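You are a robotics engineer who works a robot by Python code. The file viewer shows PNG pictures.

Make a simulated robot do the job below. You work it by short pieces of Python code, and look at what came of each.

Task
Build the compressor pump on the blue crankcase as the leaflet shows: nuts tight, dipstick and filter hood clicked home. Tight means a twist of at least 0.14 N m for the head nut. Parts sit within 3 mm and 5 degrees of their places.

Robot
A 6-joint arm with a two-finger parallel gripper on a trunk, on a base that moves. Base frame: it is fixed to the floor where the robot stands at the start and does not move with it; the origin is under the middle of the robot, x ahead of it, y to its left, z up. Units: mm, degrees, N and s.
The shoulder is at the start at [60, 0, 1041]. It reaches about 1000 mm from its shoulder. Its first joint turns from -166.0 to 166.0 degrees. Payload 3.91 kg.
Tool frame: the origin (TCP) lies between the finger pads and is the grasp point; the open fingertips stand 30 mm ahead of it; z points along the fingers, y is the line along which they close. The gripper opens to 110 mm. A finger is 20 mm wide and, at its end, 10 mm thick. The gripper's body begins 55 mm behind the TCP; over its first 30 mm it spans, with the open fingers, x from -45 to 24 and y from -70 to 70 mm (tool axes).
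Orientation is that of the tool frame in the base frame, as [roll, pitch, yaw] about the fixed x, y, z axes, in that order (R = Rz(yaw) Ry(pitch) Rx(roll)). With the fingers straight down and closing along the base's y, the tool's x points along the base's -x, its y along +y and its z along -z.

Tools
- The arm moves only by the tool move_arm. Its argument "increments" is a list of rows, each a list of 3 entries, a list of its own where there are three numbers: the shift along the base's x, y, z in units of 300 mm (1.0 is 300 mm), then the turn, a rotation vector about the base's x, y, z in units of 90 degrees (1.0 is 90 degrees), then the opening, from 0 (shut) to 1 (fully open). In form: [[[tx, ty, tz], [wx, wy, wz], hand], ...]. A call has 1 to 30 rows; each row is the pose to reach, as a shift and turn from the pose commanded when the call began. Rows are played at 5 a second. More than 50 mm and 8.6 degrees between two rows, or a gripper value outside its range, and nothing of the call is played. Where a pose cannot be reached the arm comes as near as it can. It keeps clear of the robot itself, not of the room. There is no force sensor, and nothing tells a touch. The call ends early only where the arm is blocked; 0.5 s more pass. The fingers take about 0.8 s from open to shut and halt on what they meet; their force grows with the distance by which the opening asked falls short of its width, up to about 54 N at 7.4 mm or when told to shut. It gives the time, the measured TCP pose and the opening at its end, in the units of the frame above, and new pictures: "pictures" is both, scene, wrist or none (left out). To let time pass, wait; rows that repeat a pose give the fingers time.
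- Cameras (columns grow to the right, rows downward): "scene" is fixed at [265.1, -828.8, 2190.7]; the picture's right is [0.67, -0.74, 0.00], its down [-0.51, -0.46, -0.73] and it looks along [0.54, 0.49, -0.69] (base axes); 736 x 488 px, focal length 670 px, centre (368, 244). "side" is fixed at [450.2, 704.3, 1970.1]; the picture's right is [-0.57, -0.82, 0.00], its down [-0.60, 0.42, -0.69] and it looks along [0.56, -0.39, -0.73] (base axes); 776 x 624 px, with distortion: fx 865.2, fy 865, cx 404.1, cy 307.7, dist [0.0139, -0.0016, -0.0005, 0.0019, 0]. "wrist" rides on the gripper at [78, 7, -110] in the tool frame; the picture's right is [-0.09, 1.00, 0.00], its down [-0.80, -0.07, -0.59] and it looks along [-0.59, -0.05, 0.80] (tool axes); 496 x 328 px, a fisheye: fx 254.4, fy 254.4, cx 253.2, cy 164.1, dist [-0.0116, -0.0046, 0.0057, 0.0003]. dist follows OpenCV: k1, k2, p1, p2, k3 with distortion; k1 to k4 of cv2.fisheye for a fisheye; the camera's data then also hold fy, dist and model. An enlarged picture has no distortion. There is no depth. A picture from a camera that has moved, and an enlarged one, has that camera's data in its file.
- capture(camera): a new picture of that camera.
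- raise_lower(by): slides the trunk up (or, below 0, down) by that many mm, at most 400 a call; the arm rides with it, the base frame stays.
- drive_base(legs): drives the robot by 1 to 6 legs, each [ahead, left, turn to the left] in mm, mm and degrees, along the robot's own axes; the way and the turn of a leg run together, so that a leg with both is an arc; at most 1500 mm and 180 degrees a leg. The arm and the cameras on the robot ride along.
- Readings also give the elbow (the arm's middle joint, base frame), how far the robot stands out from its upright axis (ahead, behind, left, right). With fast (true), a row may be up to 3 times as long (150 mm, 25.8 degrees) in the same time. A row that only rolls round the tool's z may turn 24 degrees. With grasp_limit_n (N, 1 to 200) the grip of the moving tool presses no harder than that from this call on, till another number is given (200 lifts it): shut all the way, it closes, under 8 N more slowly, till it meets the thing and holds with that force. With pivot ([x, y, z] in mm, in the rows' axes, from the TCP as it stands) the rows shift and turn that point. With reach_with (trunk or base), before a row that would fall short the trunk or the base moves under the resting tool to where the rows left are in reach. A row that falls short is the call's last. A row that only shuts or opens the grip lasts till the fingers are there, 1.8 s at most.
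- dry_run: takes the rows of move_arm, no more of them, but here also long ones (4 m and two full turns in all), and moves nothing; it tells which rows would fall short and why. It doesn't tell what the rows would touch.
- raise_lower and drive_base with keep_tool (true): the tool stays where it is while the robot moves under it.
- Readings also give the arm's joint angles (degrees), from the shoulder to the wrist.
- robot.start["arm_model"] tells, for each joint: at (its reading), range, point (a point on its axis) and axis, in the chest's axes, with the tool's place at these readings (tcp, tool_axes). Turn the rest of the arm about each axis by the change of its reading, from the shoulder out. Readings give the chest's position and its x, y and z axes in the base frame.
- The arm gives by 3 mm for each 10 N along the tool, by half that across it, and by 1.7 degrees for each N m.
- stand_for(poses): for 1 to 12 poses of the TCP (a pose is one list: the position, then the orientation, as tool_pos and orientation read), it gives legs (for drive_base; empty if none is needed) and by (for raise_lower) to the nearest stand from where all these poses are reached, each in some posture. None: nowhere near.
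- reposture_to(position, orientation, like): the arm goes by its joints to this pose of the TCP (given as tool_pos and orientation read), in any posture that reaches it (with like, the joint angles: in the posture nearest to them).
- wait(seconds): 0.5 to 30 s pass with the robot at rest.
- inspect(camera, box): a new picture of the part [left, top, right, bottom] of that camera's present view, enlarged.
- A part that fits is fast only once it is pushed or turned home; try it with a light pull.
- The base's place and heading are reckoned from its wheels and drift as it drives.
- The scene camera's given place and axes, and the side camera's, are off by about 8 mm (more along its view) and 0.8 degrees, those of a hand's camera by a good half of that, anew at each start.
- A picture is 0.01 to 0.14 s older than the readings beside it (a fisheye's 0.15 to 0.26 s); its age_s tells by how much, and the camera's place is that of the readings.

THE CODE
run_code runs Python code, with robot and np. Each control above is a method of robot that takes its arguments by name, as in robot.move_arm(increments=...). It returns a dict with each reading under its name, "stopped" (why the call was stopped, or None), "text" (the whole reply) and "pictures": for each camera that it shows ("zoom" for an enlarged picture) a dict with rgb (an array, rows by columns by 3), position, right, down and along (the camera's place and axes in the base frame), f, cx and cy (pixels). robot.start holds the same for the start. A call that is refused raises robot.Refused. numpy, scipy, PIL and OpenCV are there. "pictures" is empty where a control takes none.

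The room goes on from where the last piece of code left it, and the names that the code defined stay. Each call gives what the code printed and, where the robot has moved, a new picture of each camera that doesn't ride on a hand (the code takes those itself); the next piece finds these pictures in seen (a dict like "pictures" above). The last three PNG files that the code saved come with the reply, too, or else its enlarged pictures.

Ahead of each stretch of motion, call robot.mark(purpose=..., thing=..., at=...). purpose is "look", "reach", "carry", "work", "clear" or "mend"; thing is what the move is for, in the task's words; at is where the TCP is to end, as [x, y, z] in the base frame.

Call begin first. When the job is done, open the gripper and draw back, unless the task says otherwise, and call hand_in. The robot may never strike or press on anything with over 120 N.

Request:
begin()

```text
The code runs in /workdir/runs/start0.
t: 0.0
tool_pos: [237.7, -412.4, 1139.5]
orientation: [179.9, 0.0, -179.9]
grip_width: 109.9
joint angles: [58.3, 19.9, 0.0, 81.1, 0.0, 79.0, -58.3]
elbow: [110.7, -82.9, 1461.0]
trunk travel left (down, up): [-456.0, 84.0]
robot x, y, heading: [-0.7, -0.1, 0.1]
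stands out: [343.0, 280.0, 280.0, 483.0]
chest position: [0.0, -1.5, 1041.5]
chest axes: [[1.0, 0.0, -0.0001], [0.0, 1.0, 0.0011], [0.0001, -0.0011, 1.0]]
at 0 s; pictures: scene, side
```

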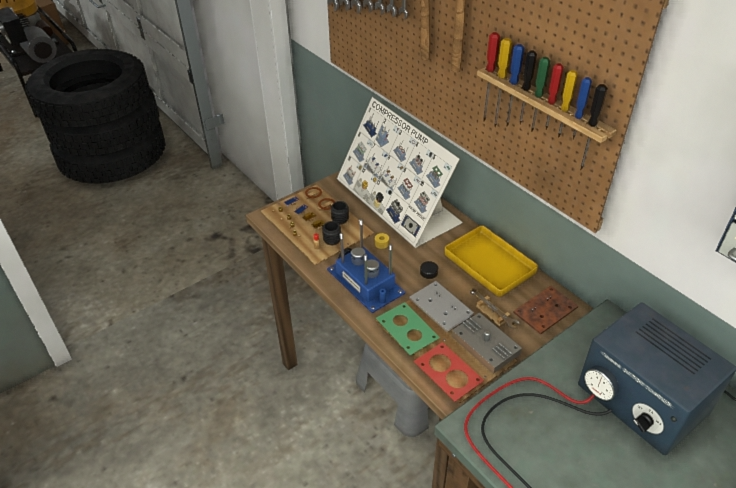

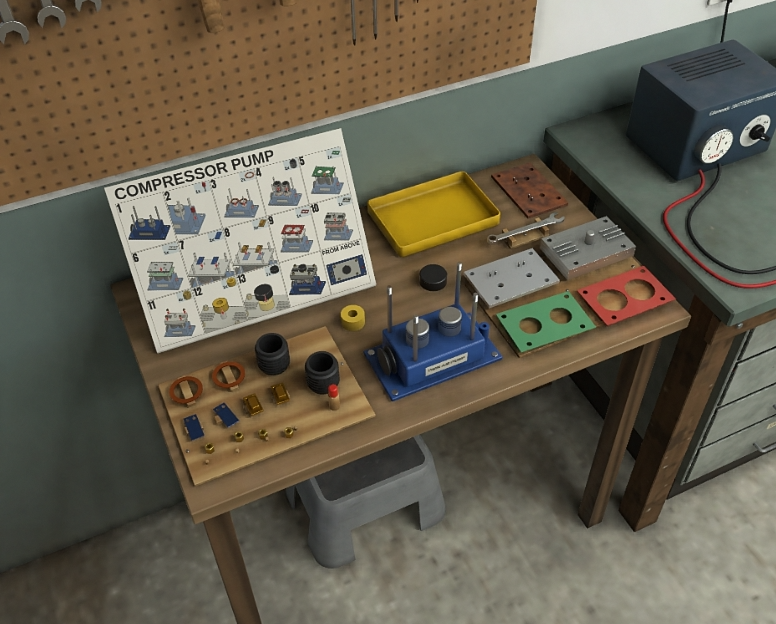

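```python
import json
print({k:v for k,v in robot.start.items() if k not in ('pictures',)})
from PIL import Image
def sv(p,name,scale=1):
    im=Image.fromarray(np.asarray(p['rgb'] if isinstance(p,dict) else p).astype(np.uint8))
    if scale!=1: im=im.resize((int(im.width*scale),int(im.height*scale)),Image.LANCZOS)
    im.save(name)
r=robot.inspect(camera='side',box=[100,120,380,360])
print({k:v for k,v in r['pictures']['zoom'].items() if k!='rgb'}, r['pictures']['zoom']['rgb'].shape)
print(r['text'])
for c in robot.start['pictures']: print({k:v for k,v in robot.start['pictures'][c].items() if k!='rgb'})
```

```text
{'stopped': None, 'text': 't: 0.0\ntool_pos: [237.7, -412.4, 1139.5]\norientation: [179.9, 0.0, -179.9]\ngrip_width: 109.9\njoint angles: [58.3, 19.9, 0.0, 81.1, 0.0, 79.0, -58.3]\nelbow: [110.7, -82.9, 1461.0]\ntrunk travel left (down, up): [-456.0, 84.0]\nrobot x, y, heading: [-0.7, -0.1, 0.1]\nstands out: [343.0, 280.0, 280.0, 483.0]\nchest position: [0.0, -1.5, 1041.5]\nchest axes: [[1.0, 0.0, -0.0001], [0.0, 1.0, 0.0011], [0.0001, -0.0011, 1.0]]', 't': 0.0, 'tool_pos': [237.7, -412.4, 1139.5], 'orientation': [179.9, 0.0, -179.9], 'grip_width': 109.9, 'joint angles': [58.3, 19.9, 0.0, 81.1, 0.0, 79.0, -58.3], 'elbow': [110.7, -82.9, 1461.0], 'trunk travel left (down, up)': [-456.0, 84.0], 'robot x, y, heading': [-0.7, -0.1, 0.1], 'stands out': [343.0, 280.0, 280.0, 483.0], 'chest position': [0.0, -1.5, 1041.5], 'chest axes': [[1.0, 0.0, -0.0001], [0.0, 1.0, 0.0011], [0.0001, -0.0011, 1.0]], 'arm_model': {'at': [58.27, 19.89, 0.0, 81.09, 0.0, 79.01, -58.28], 'range': [[-164.0, 164.0], [-84.0, 118.0], [0.0, 0.0], [2.0, 152.0], [-164.0, 164.0], [-115.0, 115.0], [-172.0, 172.0]], 'point': [[59.9, 1.0, -179.9], [59.9, 1.2, 0.1], [83.0, -36.0, 121.5], [112.1,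 -82.8, 421.6], [166.5, -170.9, 350.7], [237.5, -409.6, 304.3], [237.5, -409.7, 234.3]], 'axis': [[0.0001, -0.0011, -1.0], [0.8506, 0.5259, -0.0005], [0.0, 0.0, 0.0], [0.8506, 0.5259, -0.0005], [0.5163, -0.8352, -0.1895], [0.8506, 0.5259, -0.0005], [0.0001, -0.0012, -1.0]], 'slides': [False, False, False, False, False, False, False], 'tcp': [237.6, -409.9, 99.3], 'tool_axes': [[-1.0, -0.0001, -0.0001], [-0.0001, 1.0, -0.0012], [0.0001, -0.0012, -1.0]]}}
{'position': array([ 450.2,  704.3, 1970.1]), 'right': array([-0.572 , -0.8202,  0.    ]), 'down': array([-0.5964,  0.4159, -0.6865]), 'along': array([ 0.5631, -0.3927, -0.7271]), 'f': 2266.3, 'cx': 817.9, 'cy': 491.2, 'age_s': 0.046} (628, 776, 3)
2.62 times; it has an f, cx and cy of its own
{'position': array([ 265.1, -828.8, 2190.7]), 'right': array([ 0.6746, -0.7382,  0.    ]), 'down': array([-0.5064, -0.4627, -0.7276]), 'along': array([ 0.5372,  0.4908, -0.686 ]), 'f': 670.4, 'cx': 368.0, 'cy': 244.0, 'age_s': 0.108}
{'position': array([ 161.1, -405.4, 1247.4]), 'right': array([0.0884, 0.9961, 0.0013]), 'down': array([ 0.8015, -0.0719,  0.5935]), 'along': array([ 0.5913, -0.0515, -0.8048]), 'f': 254.4, 'cx': 253.2, 'cy': 164.1, 'fy': 254.4, 'dist': array([-0.0116, -0.0046,  0.0057,  0.0003]), 'model': 'fisheye', 'age_s': 0.207}
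{'position': array([ 450.2,  704.3, 1970.1]), 'right': array([-0.572 , -0.8202,  0.    ]), 'down': array([-0.5964,  0.4159, -0.6865]), 'along': array([ 0.5631, -0.3927, -0.7271]), 'f': 865.2, 'cx': 404.1, 'cy': 307.7, 'fy': 865.0, 'dist': array([ 0.0139, -0.0016, -0.0005,  0.0019,  0.    ]), 'model': 'radial', 'age_s': 0.046}
at 0 s; pictures: 002_zoom.png
```

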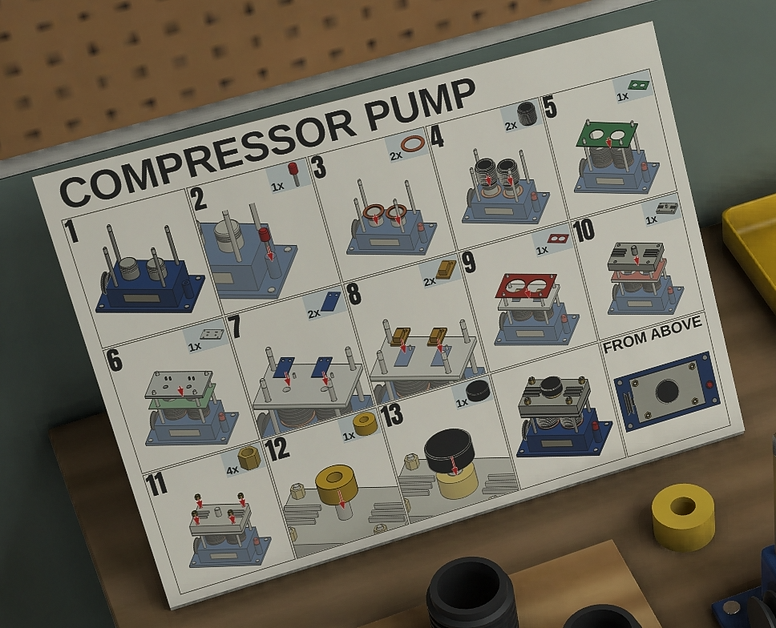

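```python
def zoom(cam,box,name=None,scale=1):
    r=robot.inspect(camera=cam,box=list(box))
    p=r['pictures']['zoom']
    if name: sv(p,name,scale)
    return p
zoom('side',[110,165,240,270],'a.png',1.5)
zoom('side',[220,140,350,245],'b.png',1.5)
zoom('side',[130,235,260,340],'c.png',1.5)
```

```text
at 0 s; pictures: a.png, b.png, c.png
```

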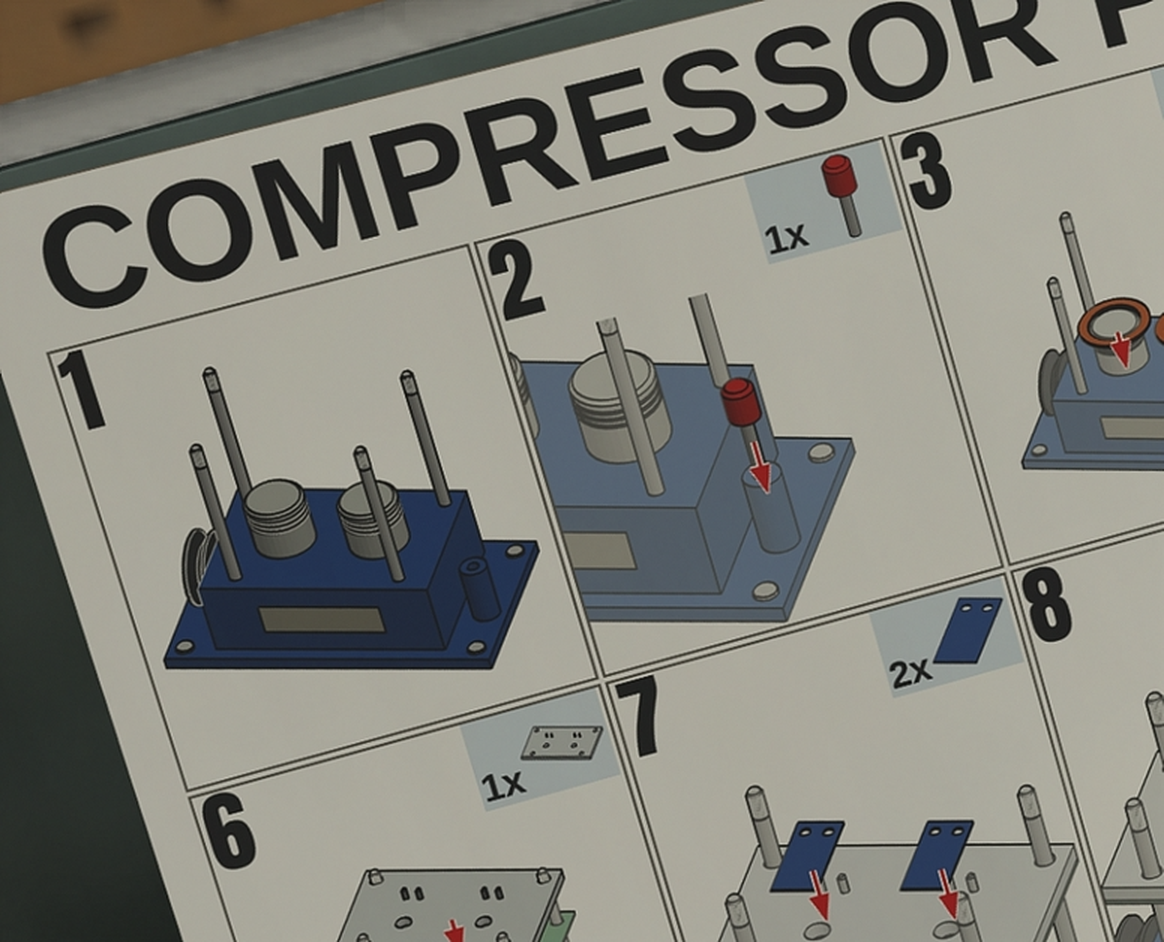

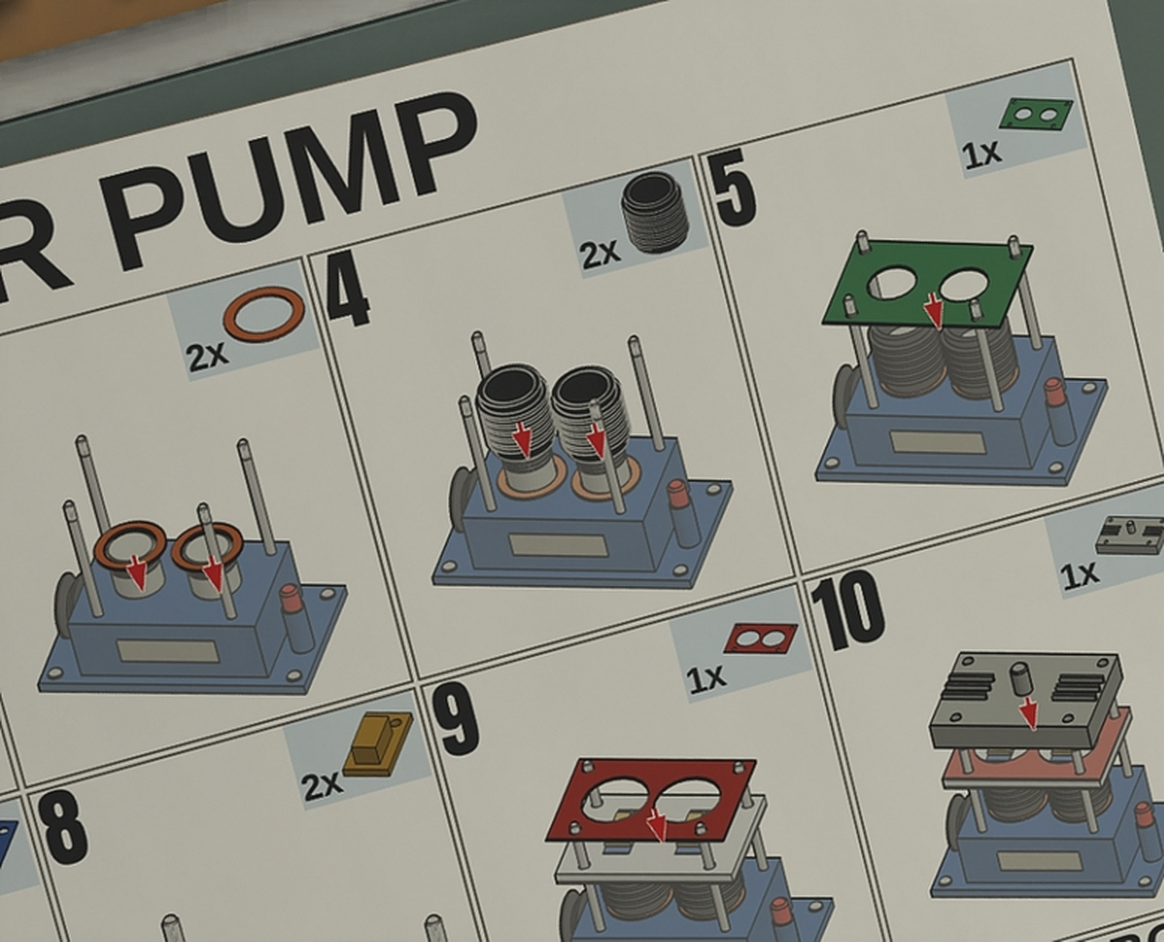

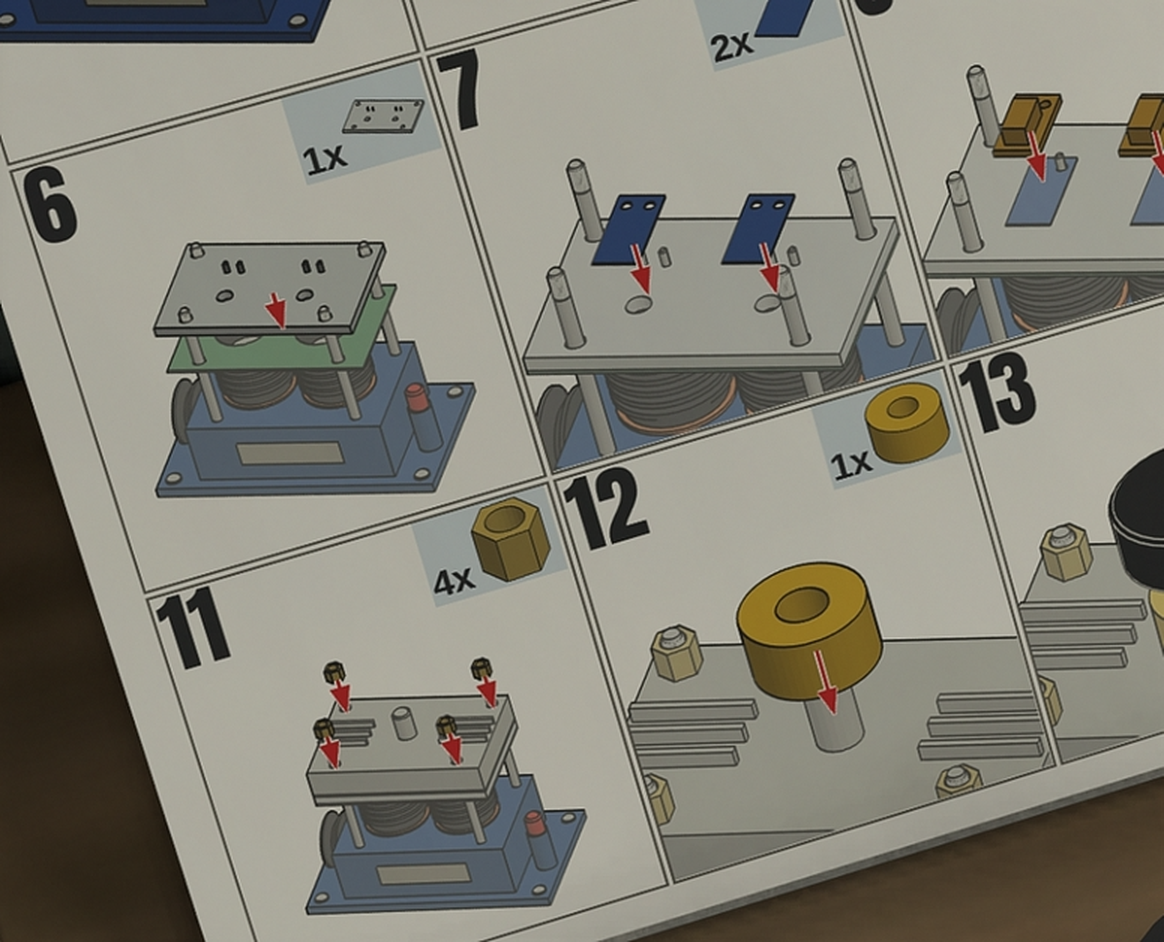

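```python
zoom('side',[245,200,375,305],'a.png',1.5)
zoom('side',[170,245,300,350],'b.png',1.5)
zoom('side',[355,255,525,405],'c.png',1.5)
```

```text
at 0 s; pictures: a.png, b.png, c.png
```

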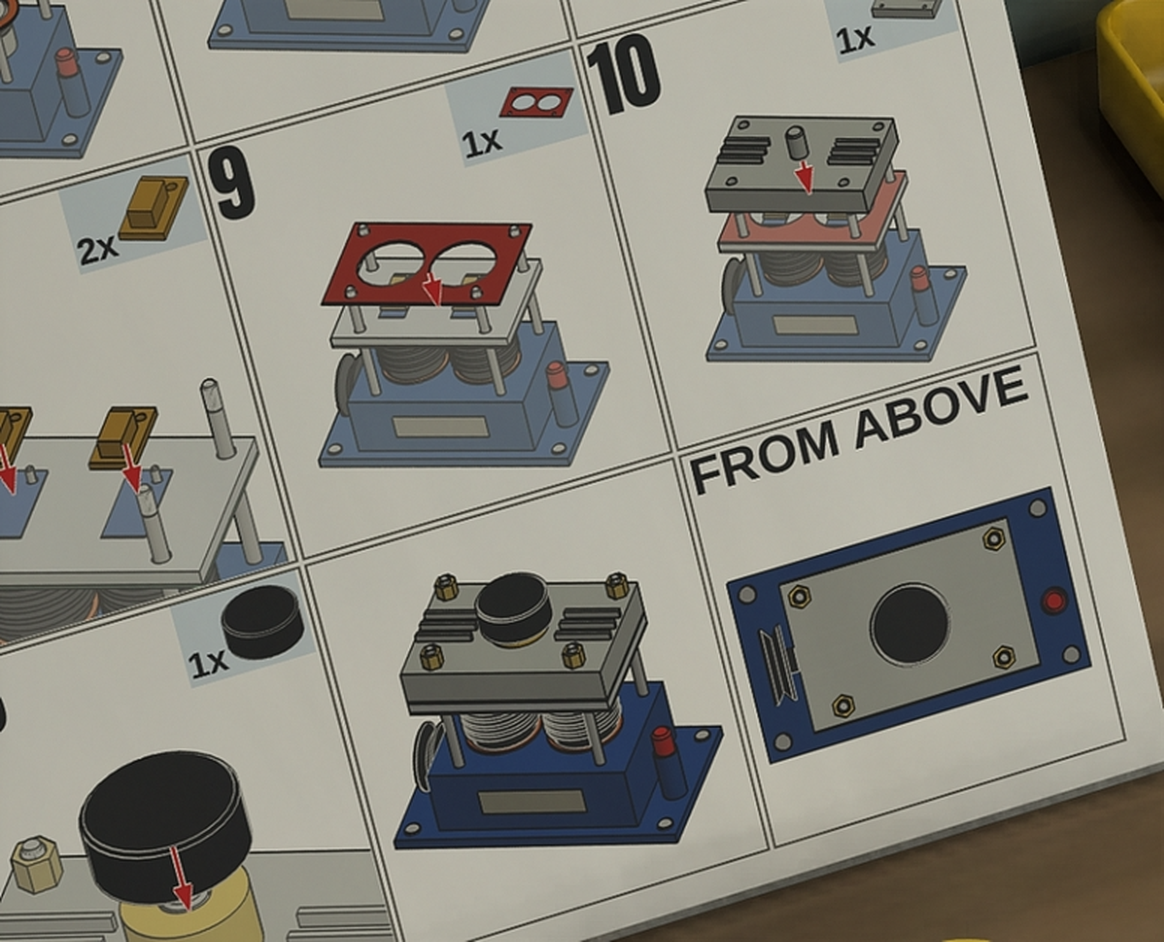

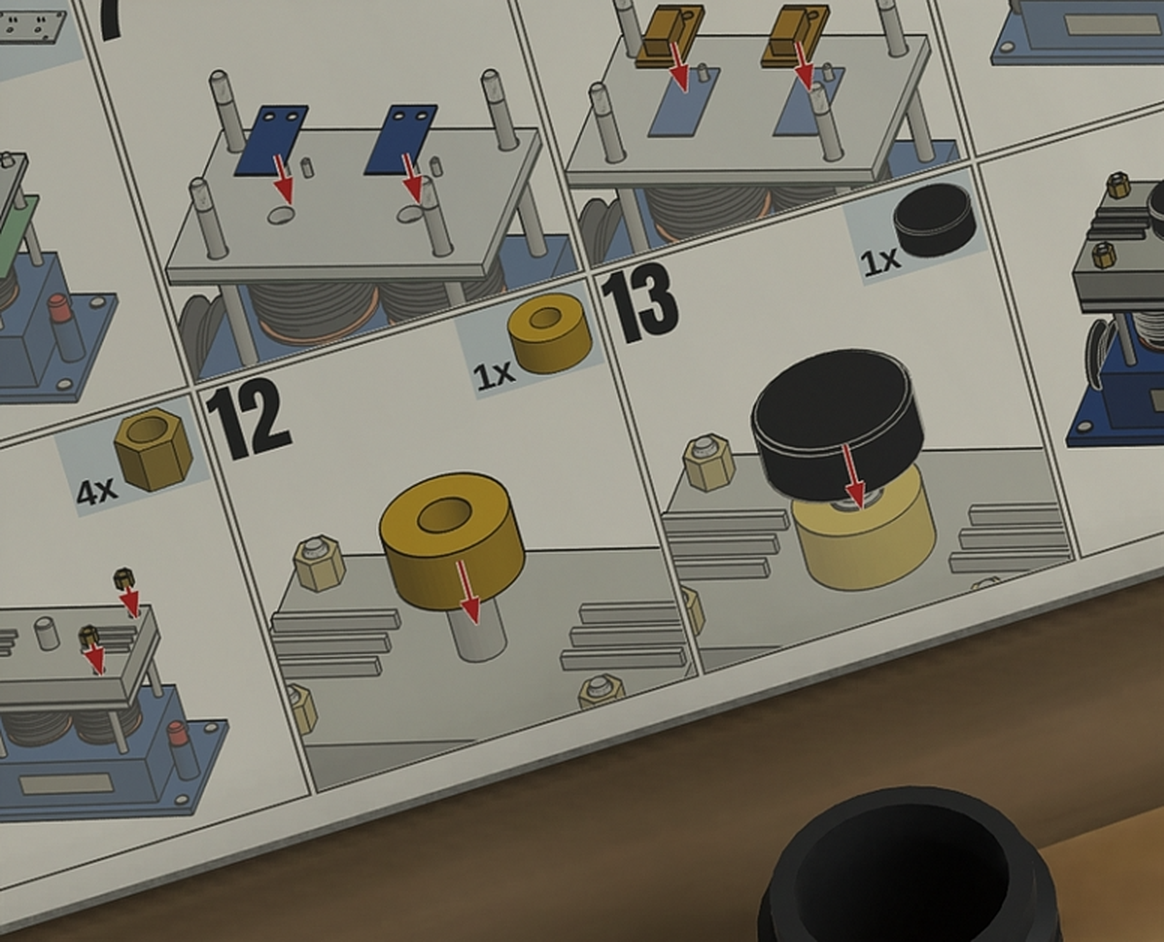

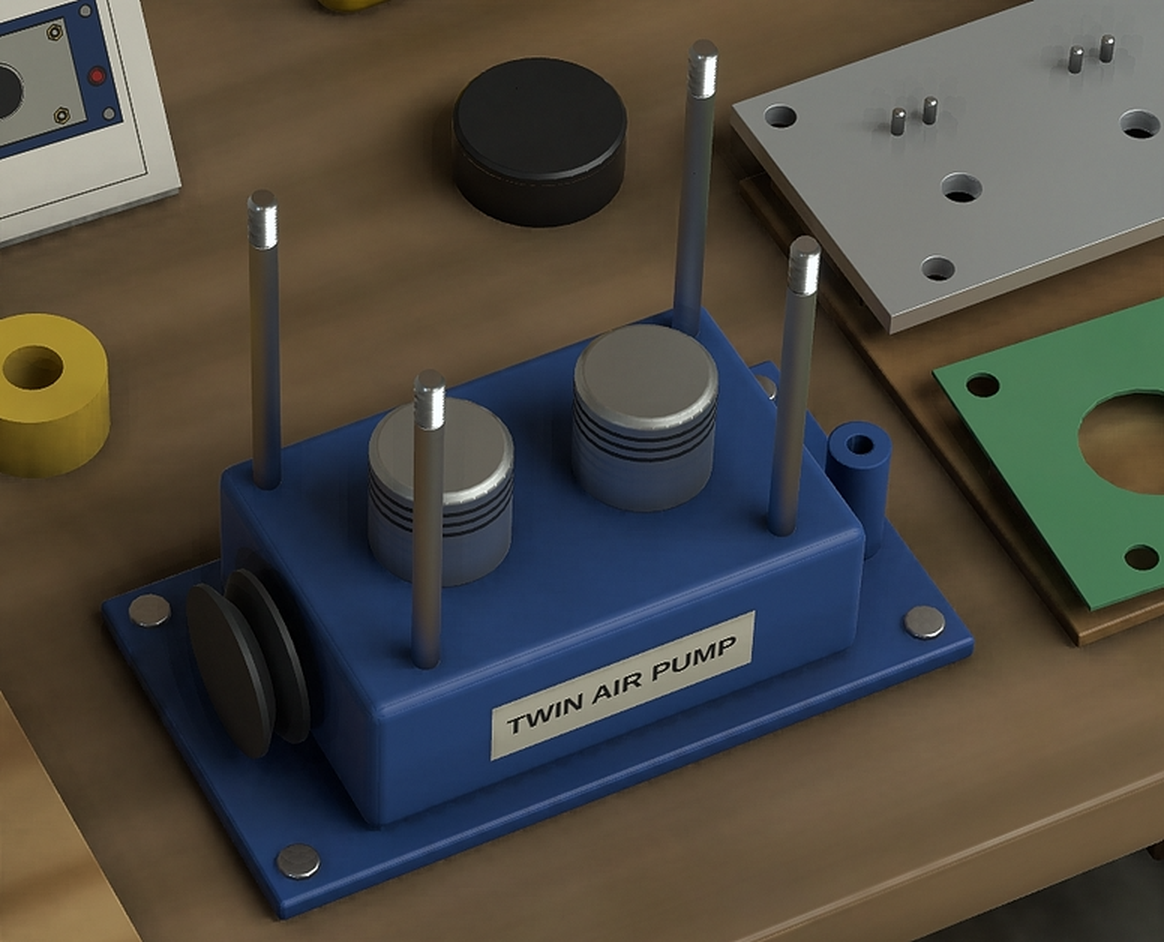

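```python
zoom('side',[150,355,300,490],'a.png',1.5)
zoom('side',[240,300,380,430],'b.png',1.5)
zoom('side',[455,200,690,370],'c.png',1.5)
```

```text
at 0 s; pictures: a.png, b.png, c.png
```

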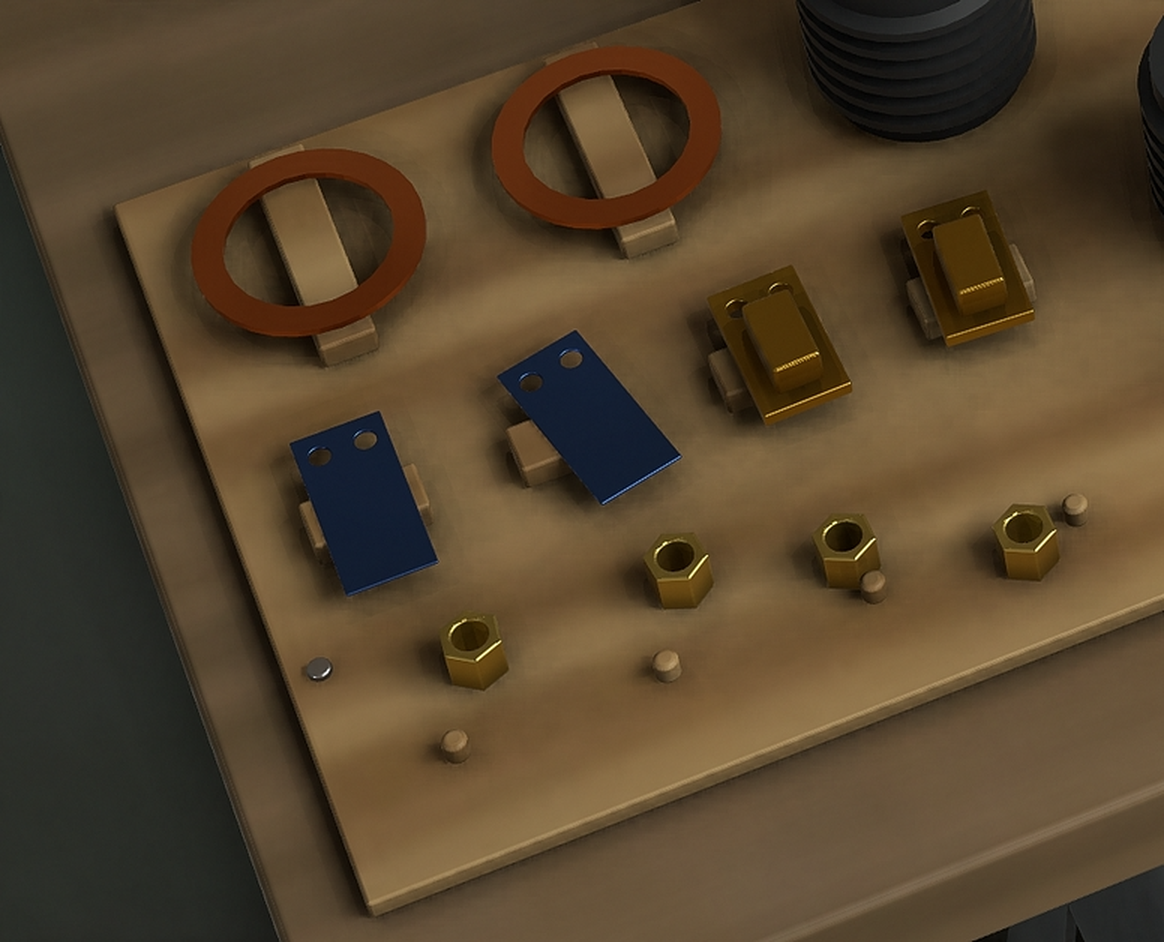

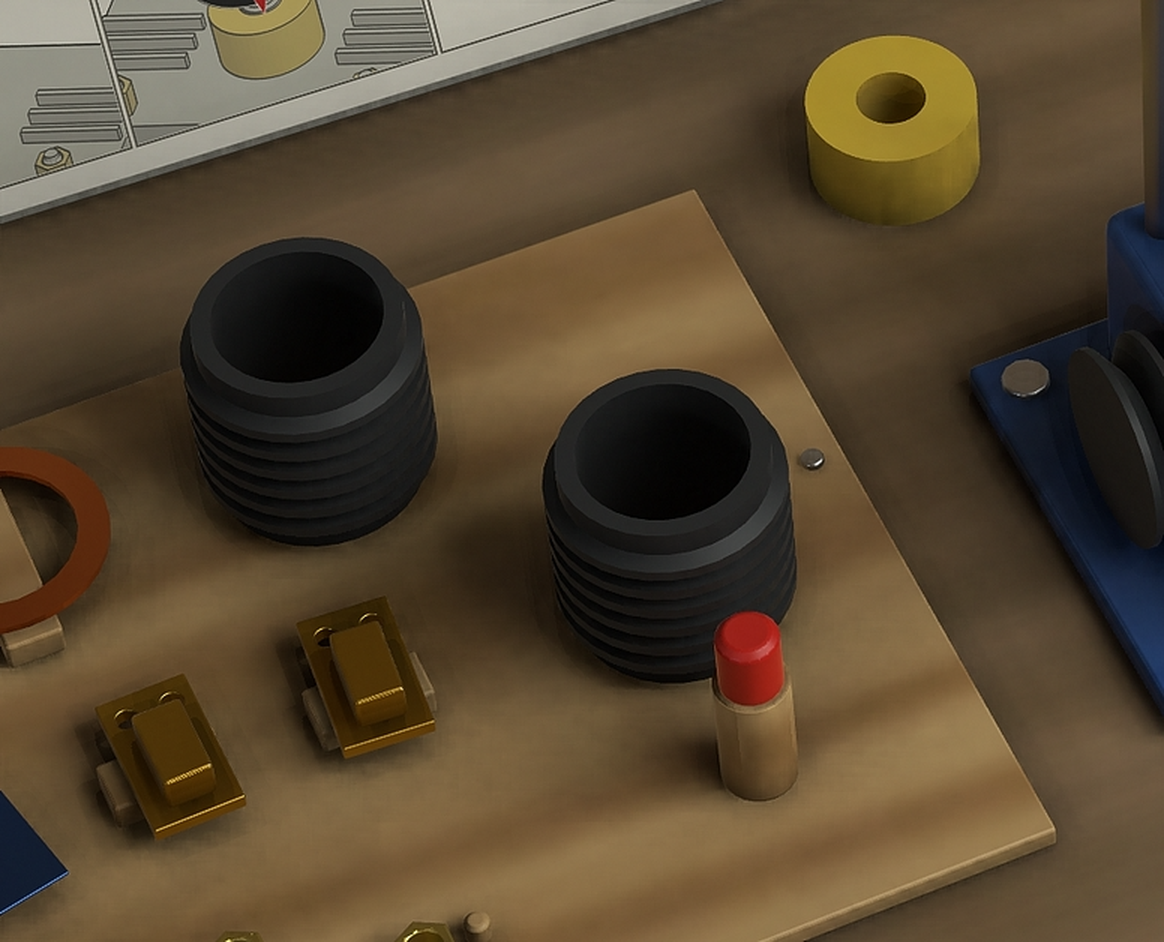

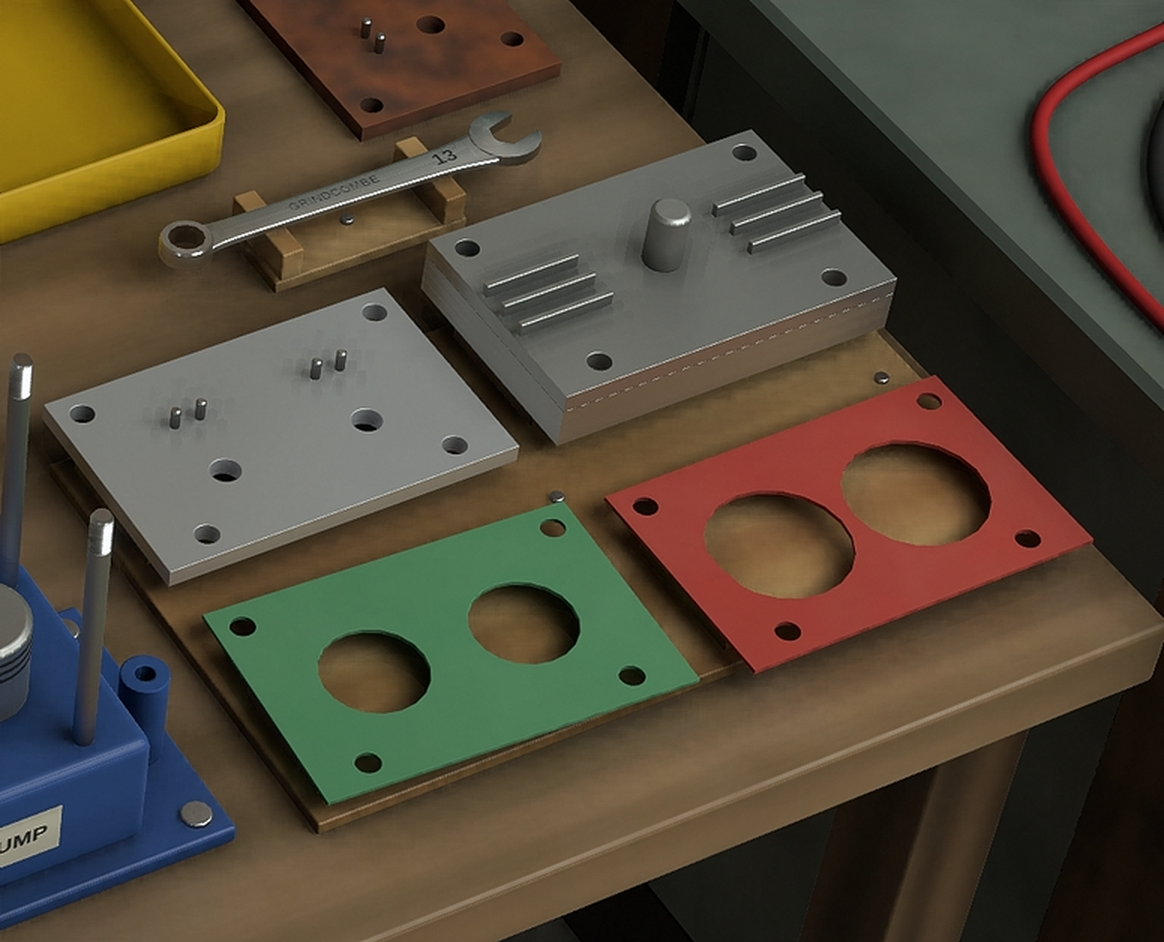

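```python
zoom('scene',[255,175,375,270],'a.png',1.5)
zoom('scene',[315,210,445,320],'b.png',1.5)
zoom('scene',[370,270,590,410],'c.png',1.5)
```

```text
at 0 s; pictures: a.png, b.png, c.png
```

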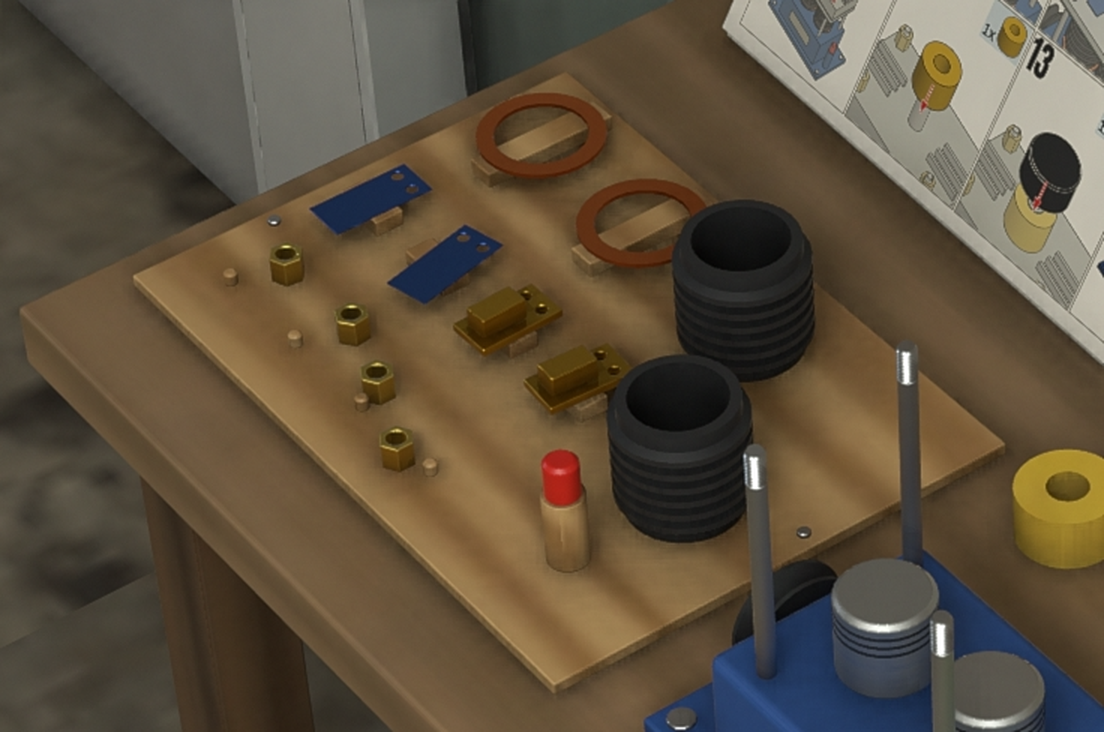

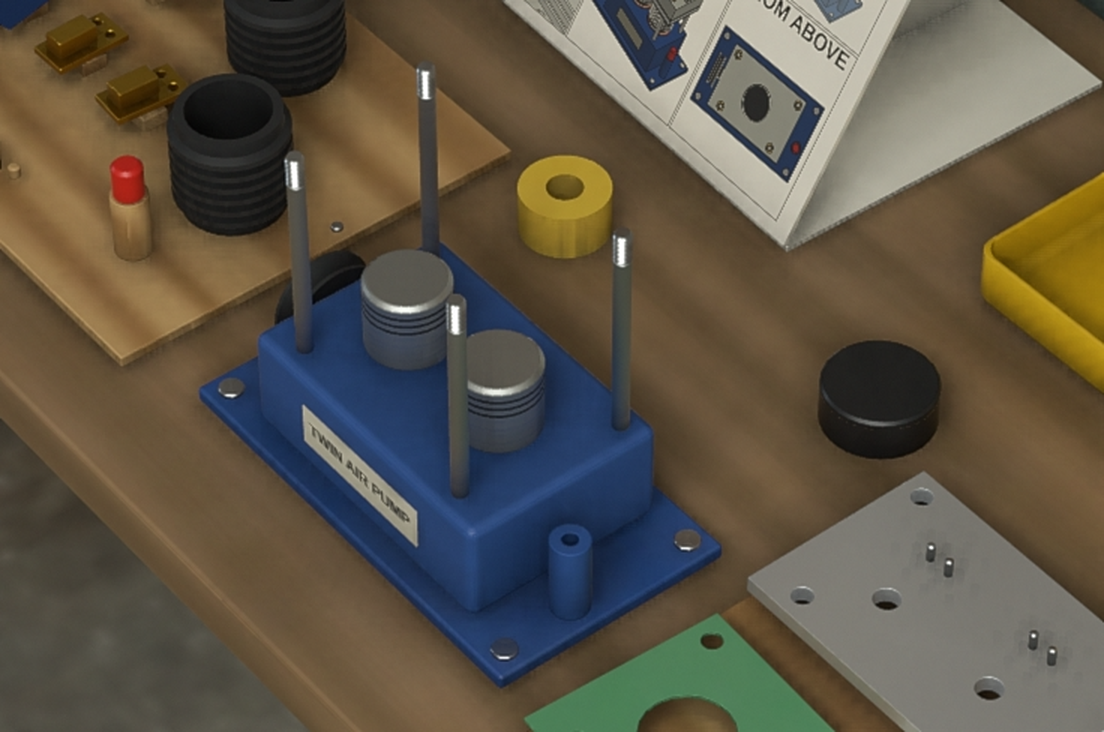

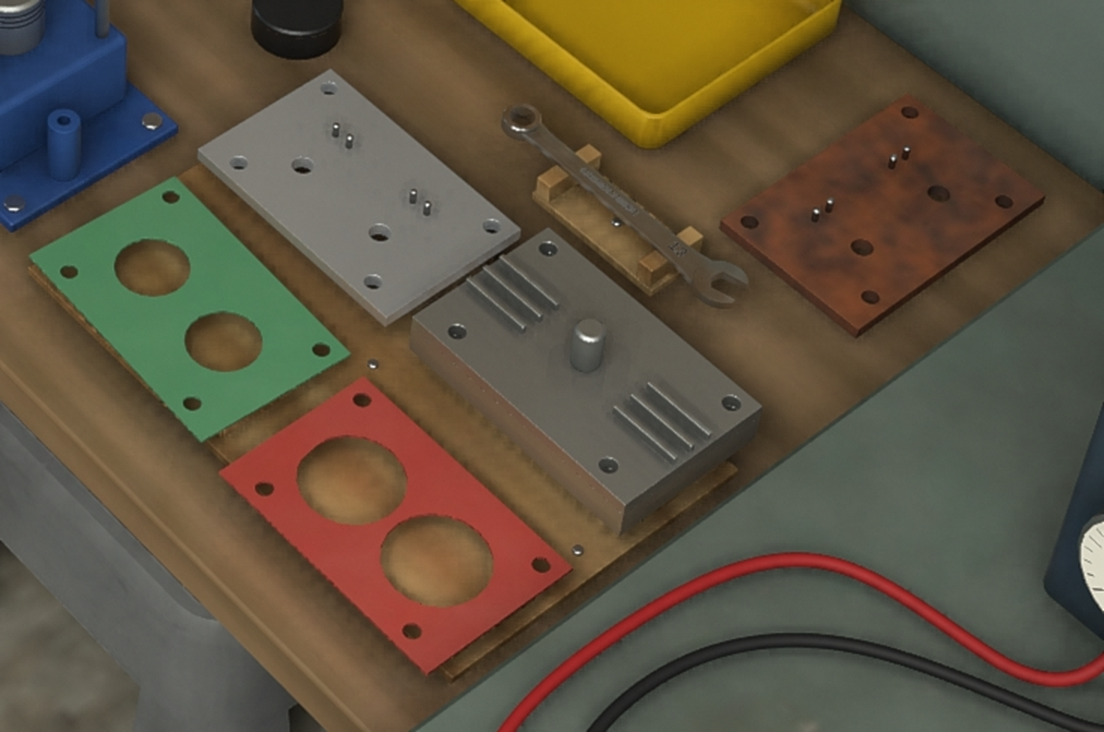

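```python
import time, os
r=robot.capture(camera='wrist'); print(r['text']); print(r.keys())
sv(r['pictures']['wrist'],'a.png',2)
print(os.listdir('.'))
print([m for m in dir(robot) if not m.startswith('_')])
```

```text
taken
dict_keys(['stopped', 'text', 'taken', 'pictures'])
['now.json', '.link', '.new', 'a.png', '.mark', 'c.png', '.shown', 'printed.txt', 'pics', 'b.png']
['Refused', 'start']
at 0 s; pictures: a.png
```

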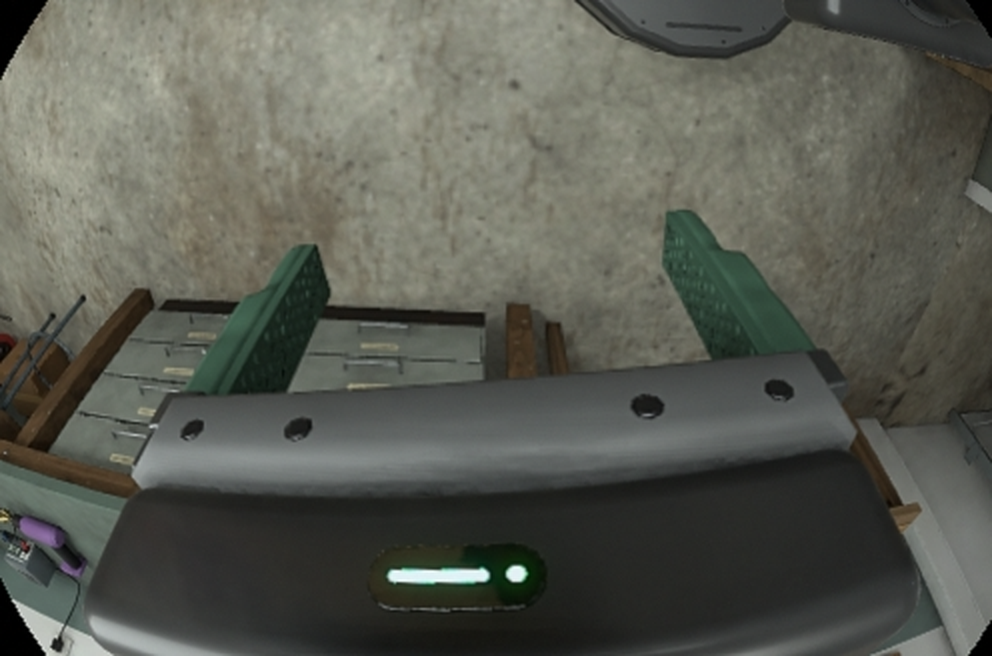

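```python
import cv2
from scipy.spatial.transform import Rotation as Rot
from scipy.optimize import least_squares
np.set_printoptions(precision=2,suppress=True,linewidth=160)
def nrm(p,u,v,s=1):
    # pixel in a (scaled by s) zoom picture -> normalised camera coords
    u=(u+0.5)/s-0.5; v=(v+0.5)/s-0.5
    return np.array([(u-p['cx'])/p['f'],(v-p['cy'])/p['f']])
def camR(p):
    R=np.array([p['right'],p['down'],p['along']],float).T
    U,S,Vt=np.linalg.svd(R); return U@Vt
CAM0={c:(np.array(robot.start['pictures'][c]['position'],float),camR(robot.start['pictures'][c])) for c in ('scene','side')}
def tri_rays(rays):
    A=np.zeros((3,3));b=np.zeros(3)
    for o,d in rays:
        d=d/np.linalg.norm(d);M=np.eye(3)-np.outer(d,d);A+=M;b+=M@o
    X=np.linalg.solve(A,b)
    e=[np.linalg.norm(np.cross(X-o,d/np.linalg.norm(d))) for o,d in rays]
    return X,e
zs={}
for k,(c,b) in dict(s1=('side',[355,255,525,405]),s2=('side',[150,355,300,490]),s3=('side',[240,300,380,430]),s4=('side',[455,200,690,370]),
                    c1=('scene',[315,210,445,320]),c2=('scene',[255,175,375,270]),c4=('scene',[370,270,590,410])).items():
    zs[k]=zoom(c,b); print(k,{q:zs[k][q] for q in('f','cx','cy','right','along')})
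pairs=dict(
 sBL=('s1',262,197,'c1',426,66),sFL=('s1',429,377,'c1',294,156),sBR=('s1',703,47,'c1',622,234),sFR=('s1',805,243,'c1',457,299),
 dip=('s1',859,444,'c1',570,540),bFL=('s1',298,859,'c1',231,386),bFR=('s1',925,621,'c1',504,649),
 pL=('s1',441,444,'c1',407,278),pR=('s1',646,372,'c1',499,358),hood=('s1',540,115,'c1',880,379),filt=('s3',891,98,'c1',565,187),
 ring1=('s2',309,241,'c2',541,134),ring2=('s2',606,136,'c2',641,222),
 nut1=('s2',471,634,'c2',286,254),nut2=('s2',675,556,'c2',351,314),nut3=('s2',844,535,'c2',377,372),nut4=('s2',1023,526,'c2',396,437),
 cyl1=('s3',297,316,'c2',741,236),cyl2=('s3',663,450,'c2',679,393),dstick=('s3',747,634,'c2',561,461),
 nail=('s2',319,668,'c2',274,220),nail2=('s3',812,458,'c2',804,532),
 gBL=('s4',243,626,'c4',171,197),gBR=('s4',552,528,'c4',321,350),gFL=('s4',369,763,'c4',69,271),gFR=('s4',632,676,'c4',191,403),
 rBL=('s4',645,506,'c4',361,400),rBR=('s4',929,401,'c4',541,565),rFL=('s4',788,631,'c4',264,488),rFR=('s4',1028,538,'c4',412,631),
 vBL=('s4',82,413,'c4',329,88),vBR=('s4',374,313,'c4',492,226),vFL=('s4',207,534,'c4',239,162),vFR=('s4',455,445,'c4',373,282),
 hBL=('s4',467,248,'c4',548,249),hBR=('s4',744,152,'c4',731,403),hFL=('s4',599,361,'c4',457,331),hFR=('s4',833,277,'c4',608,465),
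 tcorner=('s2',372,905,'c2',134,276),
)
OBS={}
for k,(a,u,v,b,u2,v2) in pairs.items():
    OBS[k]={'side':nrm(zs[a],u,v,1.5),'scene':nrm(zs[b],u2,v2,1.5)}
    X,e=tri_rays([(CAM0[c][0],CAM0[c][1]@np.append(OBS[k][c],1)) for c in ('side','scene')])
    print(k,X,np.round(e[0]*2,1))
```

```text
s1 {'f': 3624.0, 'cx': 237.8, 'cy': 220.7, 'right': array([-0.57, -0.82,  0.  ]), 'along': array([ 0.56, -0.39, -0.73])}
s2 {'f': 4027.6, 'cx': 1222.1, 'cy': -220.6, 'right': array([-0.57, -0.82,  0.  ]), 'along': array([ 0.56, -0.39, -0.73])}
s3 {'f': 4180.2, 'cx': 842.8, 'cy': 37.0, 'right': array([-0.57, -0.82,  0.  ]), 'along': array([ 0.56, -0.39, -0.73])}
s4 {'f': 2868.0, 'cx': -168.8, 'cy': 389.3, 'right': array([-0.57, -0.82,  0.  ]), 'along': array([ 0.56, -0.39, -0.73])}
c1 {'f': 2974.1, 'cx': 314.8, 'cy': 150.8, 'right': array([ 0.67, -0.74,  0.  ]), 'along': array([ 0.54,  0.49, -0.69])}
c2 {'f': 3443.7, 'cx': 640.3, 'cy': 354.4, 'right': array([ 0.67, -0.74,  0.  ]), 'along': array([ 0.54,  0.49, -0.69])}
c4 {'f': 2242.7, 'cx': -6.7, 'cy': -77.2, 'right': array([ 0.67, -0.74,  0.  ]), 'along': array([ 0.54,  0.49, -0.69])}
sBL [1299.29  143.23  945.31] 1.2
sFL [1220.62  144.83  945.7 ] 1.5
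sBR [1276.45   13.3   946.8 ] 0.5
sFR [1202.34   36.62  947.19] 1.8
dip [1222.5    -8.17  822.07] 2.1
bFL [1218.78  189.1   780.41] 3.5
bFR [1184.7    -5.37  782.97] 2.6
pL [1255.84  115.    869.63] 2.0
pR [1245.45   53.08  870.26] 3.0
hood [1404.5   -29.45  795.63] 2.7
filt [1404.92  155.97  794.51] 2.7
ring1 [1430.96  484.05  779.43] 3.3
ring2 [1416.98  408.55  781.29] 2.8
nut1 [1300.1  503.4  781.9] 3.8
nut2 [1291.77  453.94  782.79] 3.6
nut3 [1273.48  418.35  783.81] 3.7
nut4 [1250.63  382.43  785.06] 3.8
cyl1 [1397.42  328.59  830.59] 3.5
cyl2 [1310.51  278.43  831.89] 4.1
dstick [1255.8   289.12  826.36] 3.4
nail [1320.48  535.15  770.01] 3.9
nail2 [1328.65  228.83  776.08] 3.0
gBL [1240.34  -71.78  792.34] 2.4
gBR [1211.36 -199.93  793.45] 1.9
gFL [1161.77  -65.8   793.04] 3.2
gFR [1137.5  -172.15  794.18] 2.3
rBL [1198.95 -236.24  794.4 ] 1.6
rBR [1177.1  -366.18  795.49] 1.5
rFL [1120.5  -234.66  795.  ] 2.2
rFR [1102.4  -342.48  795.95] 1.7
vBL [1359.41  -88.24  798.47] 2.0
vBR [1337.28 -218.06  799.43] 2.3
vFL [1280.71  -86.59  798.9 ] 2.7
vFR [1262.11 -194.61  799.81] 2.1
hBL [1330.11 -257.96  818.46] 1.5
hBR [1308.09 -387.61  819.84] 1.1
hFL [1251.52 -256.02  819.25] 1.9
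hFR [1233.37 -363.73  819.89] 1.1
tcorner [1256.13  552.74  768.28] 5.2
at 0 s; pictures: 020_zoom.png, 021_zoom.png, 022_zoom.png
```

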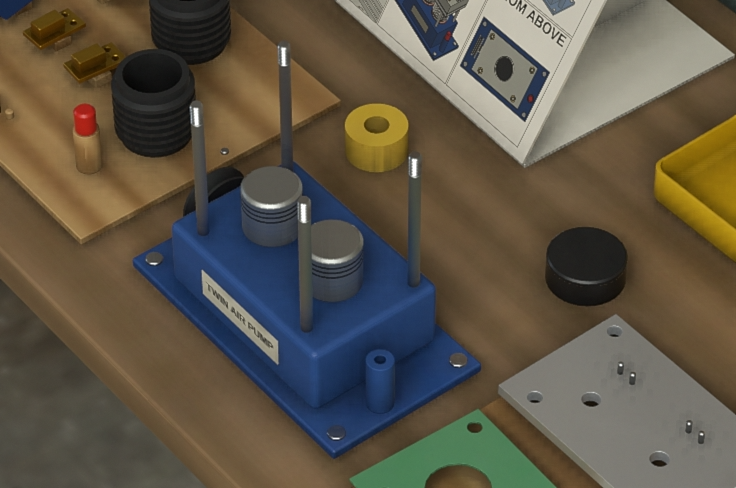

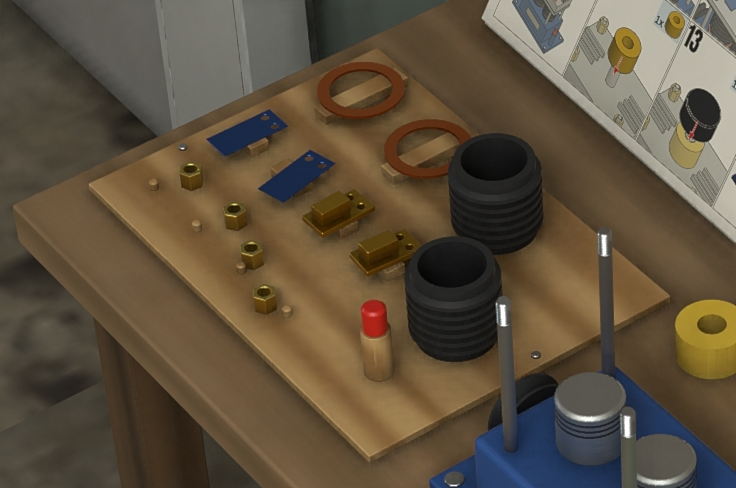

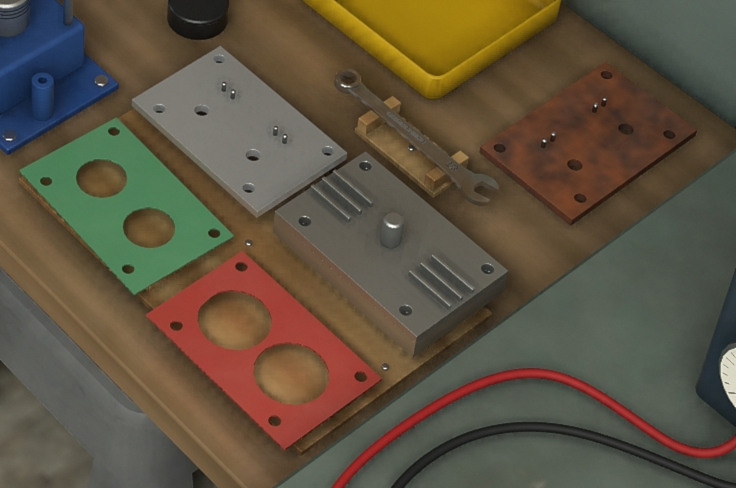

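```python
def blank(): Image.new('RGB',(8,8)).save('z.png')
def full_n(cam,u,v):
    p=robot.start['pictures'][cam]
    if cam=='side':
        K=np.array([[p['f'],0,p['cx']],[0,p['fy'],p['cy']],[0,0,1]])
        return cv2.undistortPoints(np.array([[[u,v]]],float),K,np.array(p['dist'])).ravel()
    return np.array([(u-p['cx'])/p['f'],(v-p['cy'])/p['f']])
def onz(cam,n,z,C=None):
    o,R=(C or CAM0)[cam]; d=R@np.append(n,1); return o+d*(z-o[2])/d[2]
for nm,uv,z in [('FL',(194,516),770),('FR',(689,317),775),('BL',(113,284),765),('BR',(537,156),775),('stoolL',(335,566),0),('stoolR',(437,524),0),('legR',(592,527),0),('benchleg',(637,530),0),('leafL',(157,351),768),('leafR',(375,287),770)]:
    print(nm,onz('side',full_n('side',*uv),z))
def tri2(uvs,uvc):
    return tri_rays([(CAM0['side'][0],CAM0['side'][1]@np.append(full_n('side',*uvs),1)),(CAM0['scene'][0],CAM0['scene'][1]@np.append(full_n('scene',*uvc),1))])
print('leaf TL',tri2((105,188),(372,98)),'TR',tri2((341,129),(460,158)))
print('bench corner',tri2((731,326),(436,428)))
for k,(a,u,v,b,u2,v2) in dict(baseFR=('s1',782,530,'c1',459,493),baseFL=('s1',426,662,'c1',304,349),baseBR=('s1',686,328,'c1',621,426)).items():
    print(k,tri_rays([(CAM0['side'][0],CAM0['side'][1]@np.append(nrm(zs[a],u,v,1.5),1)),(CAM0['scene'][0],CAM0['scene'][1]@np.append(nrm(zs[b],u2,v2,1.5),1))]))
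print(robot.stand_for(poses=[[1431,484,810,180,0,80],[1280,-316,840,180,0,80],[1150,-295,820,180,0,80],[1250,85,1020,180,0,80]])['text'])
p=robot.inspect(camera='wrist',box=[100,90,200,190])['pictures']['zoom'];print({k:v for k,v in p.items() if k!='rgb'});sv(p,'a.png',1.5)
p=robot.inspect(camera='wrist',box=[310,90,410,190])['pictures']['zoom'];print({k:v for k,v in p.items() if k!='rgb'});sv(p,'b.png',1.5)
```

```text
FL [1201.25  578.84  770.  ]
FR [1050.51 -365.37  775.  ]
BL [1763.47  486.52  765.  ]
BR [1592.02 -459.95  775.  ]
stoolL [1360.98  275.27    0.  ]
stoolR [1310.44    3.14    0.  ]
legR [1080.78 -312.75    0.  ]
benchleg [1010.33 -399.66    0.  ]
leafL [1549.97  487.27  768.  ]
leafR [1457.69   70.94  770.  ]
leaf TL (array([1693.96,  458.3 , 1035.7 ]), [np.float64(1.5553109257657967), np.float64(1.5553109257660023)]) TR (array([1607.59,   39.53, 1042.38]), [np.float64(2.3156280053835143), np.float64(2.3156280053833633)])
bench corner (array([ 981.97, -380.08,  812.92]), [np.float64(7.940190772261591), np.float64(7.9401907722613565)])
baseFR (array([1202.39,   36.48,  833.62]), [np.float64(1.610844039471452), np.float64(1.6108440394712127)])
baseFL (array([1221.27,  144.5 ,  831.86]), [np.float64(1.5878974894210203), np.float64(1.5878974894209574)])
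baseBR (array([1277.9 ,   12.1 ,  834.11]), [np.float64(0.8035781328847064), np.float64(0.803578132884556)])
legs: [[825.0, 150.0, 0.0]]
by: 0.0
{'position': array([ 161.1, -405.4, 1247.4]), 'right': array([0.09, 1.  , 0.  ]), 'down': array([ 0.8 , -0.07,  0.59]), 'along': array([ 0.59, -0.05, -0.8 ]), 'f': 983.8, 'cx': 705.2, 'cy': 360.6, 'age_s': 0.207}
{'position': array([ 161.1, -405.4, 1247.4]), 'right': array([0.09, 1.  , 0.  ]), 'down': array([ 0.8 , -0.07,  0.59]), 'along': array([ 0.59, -0.05, -0.8 ]), 'f': 968.9, 'cx': -221.0, 'cy': 359.9, 'age_s': 0.207}
at 0 s; pictures: scene, side, a.png, b.png
```

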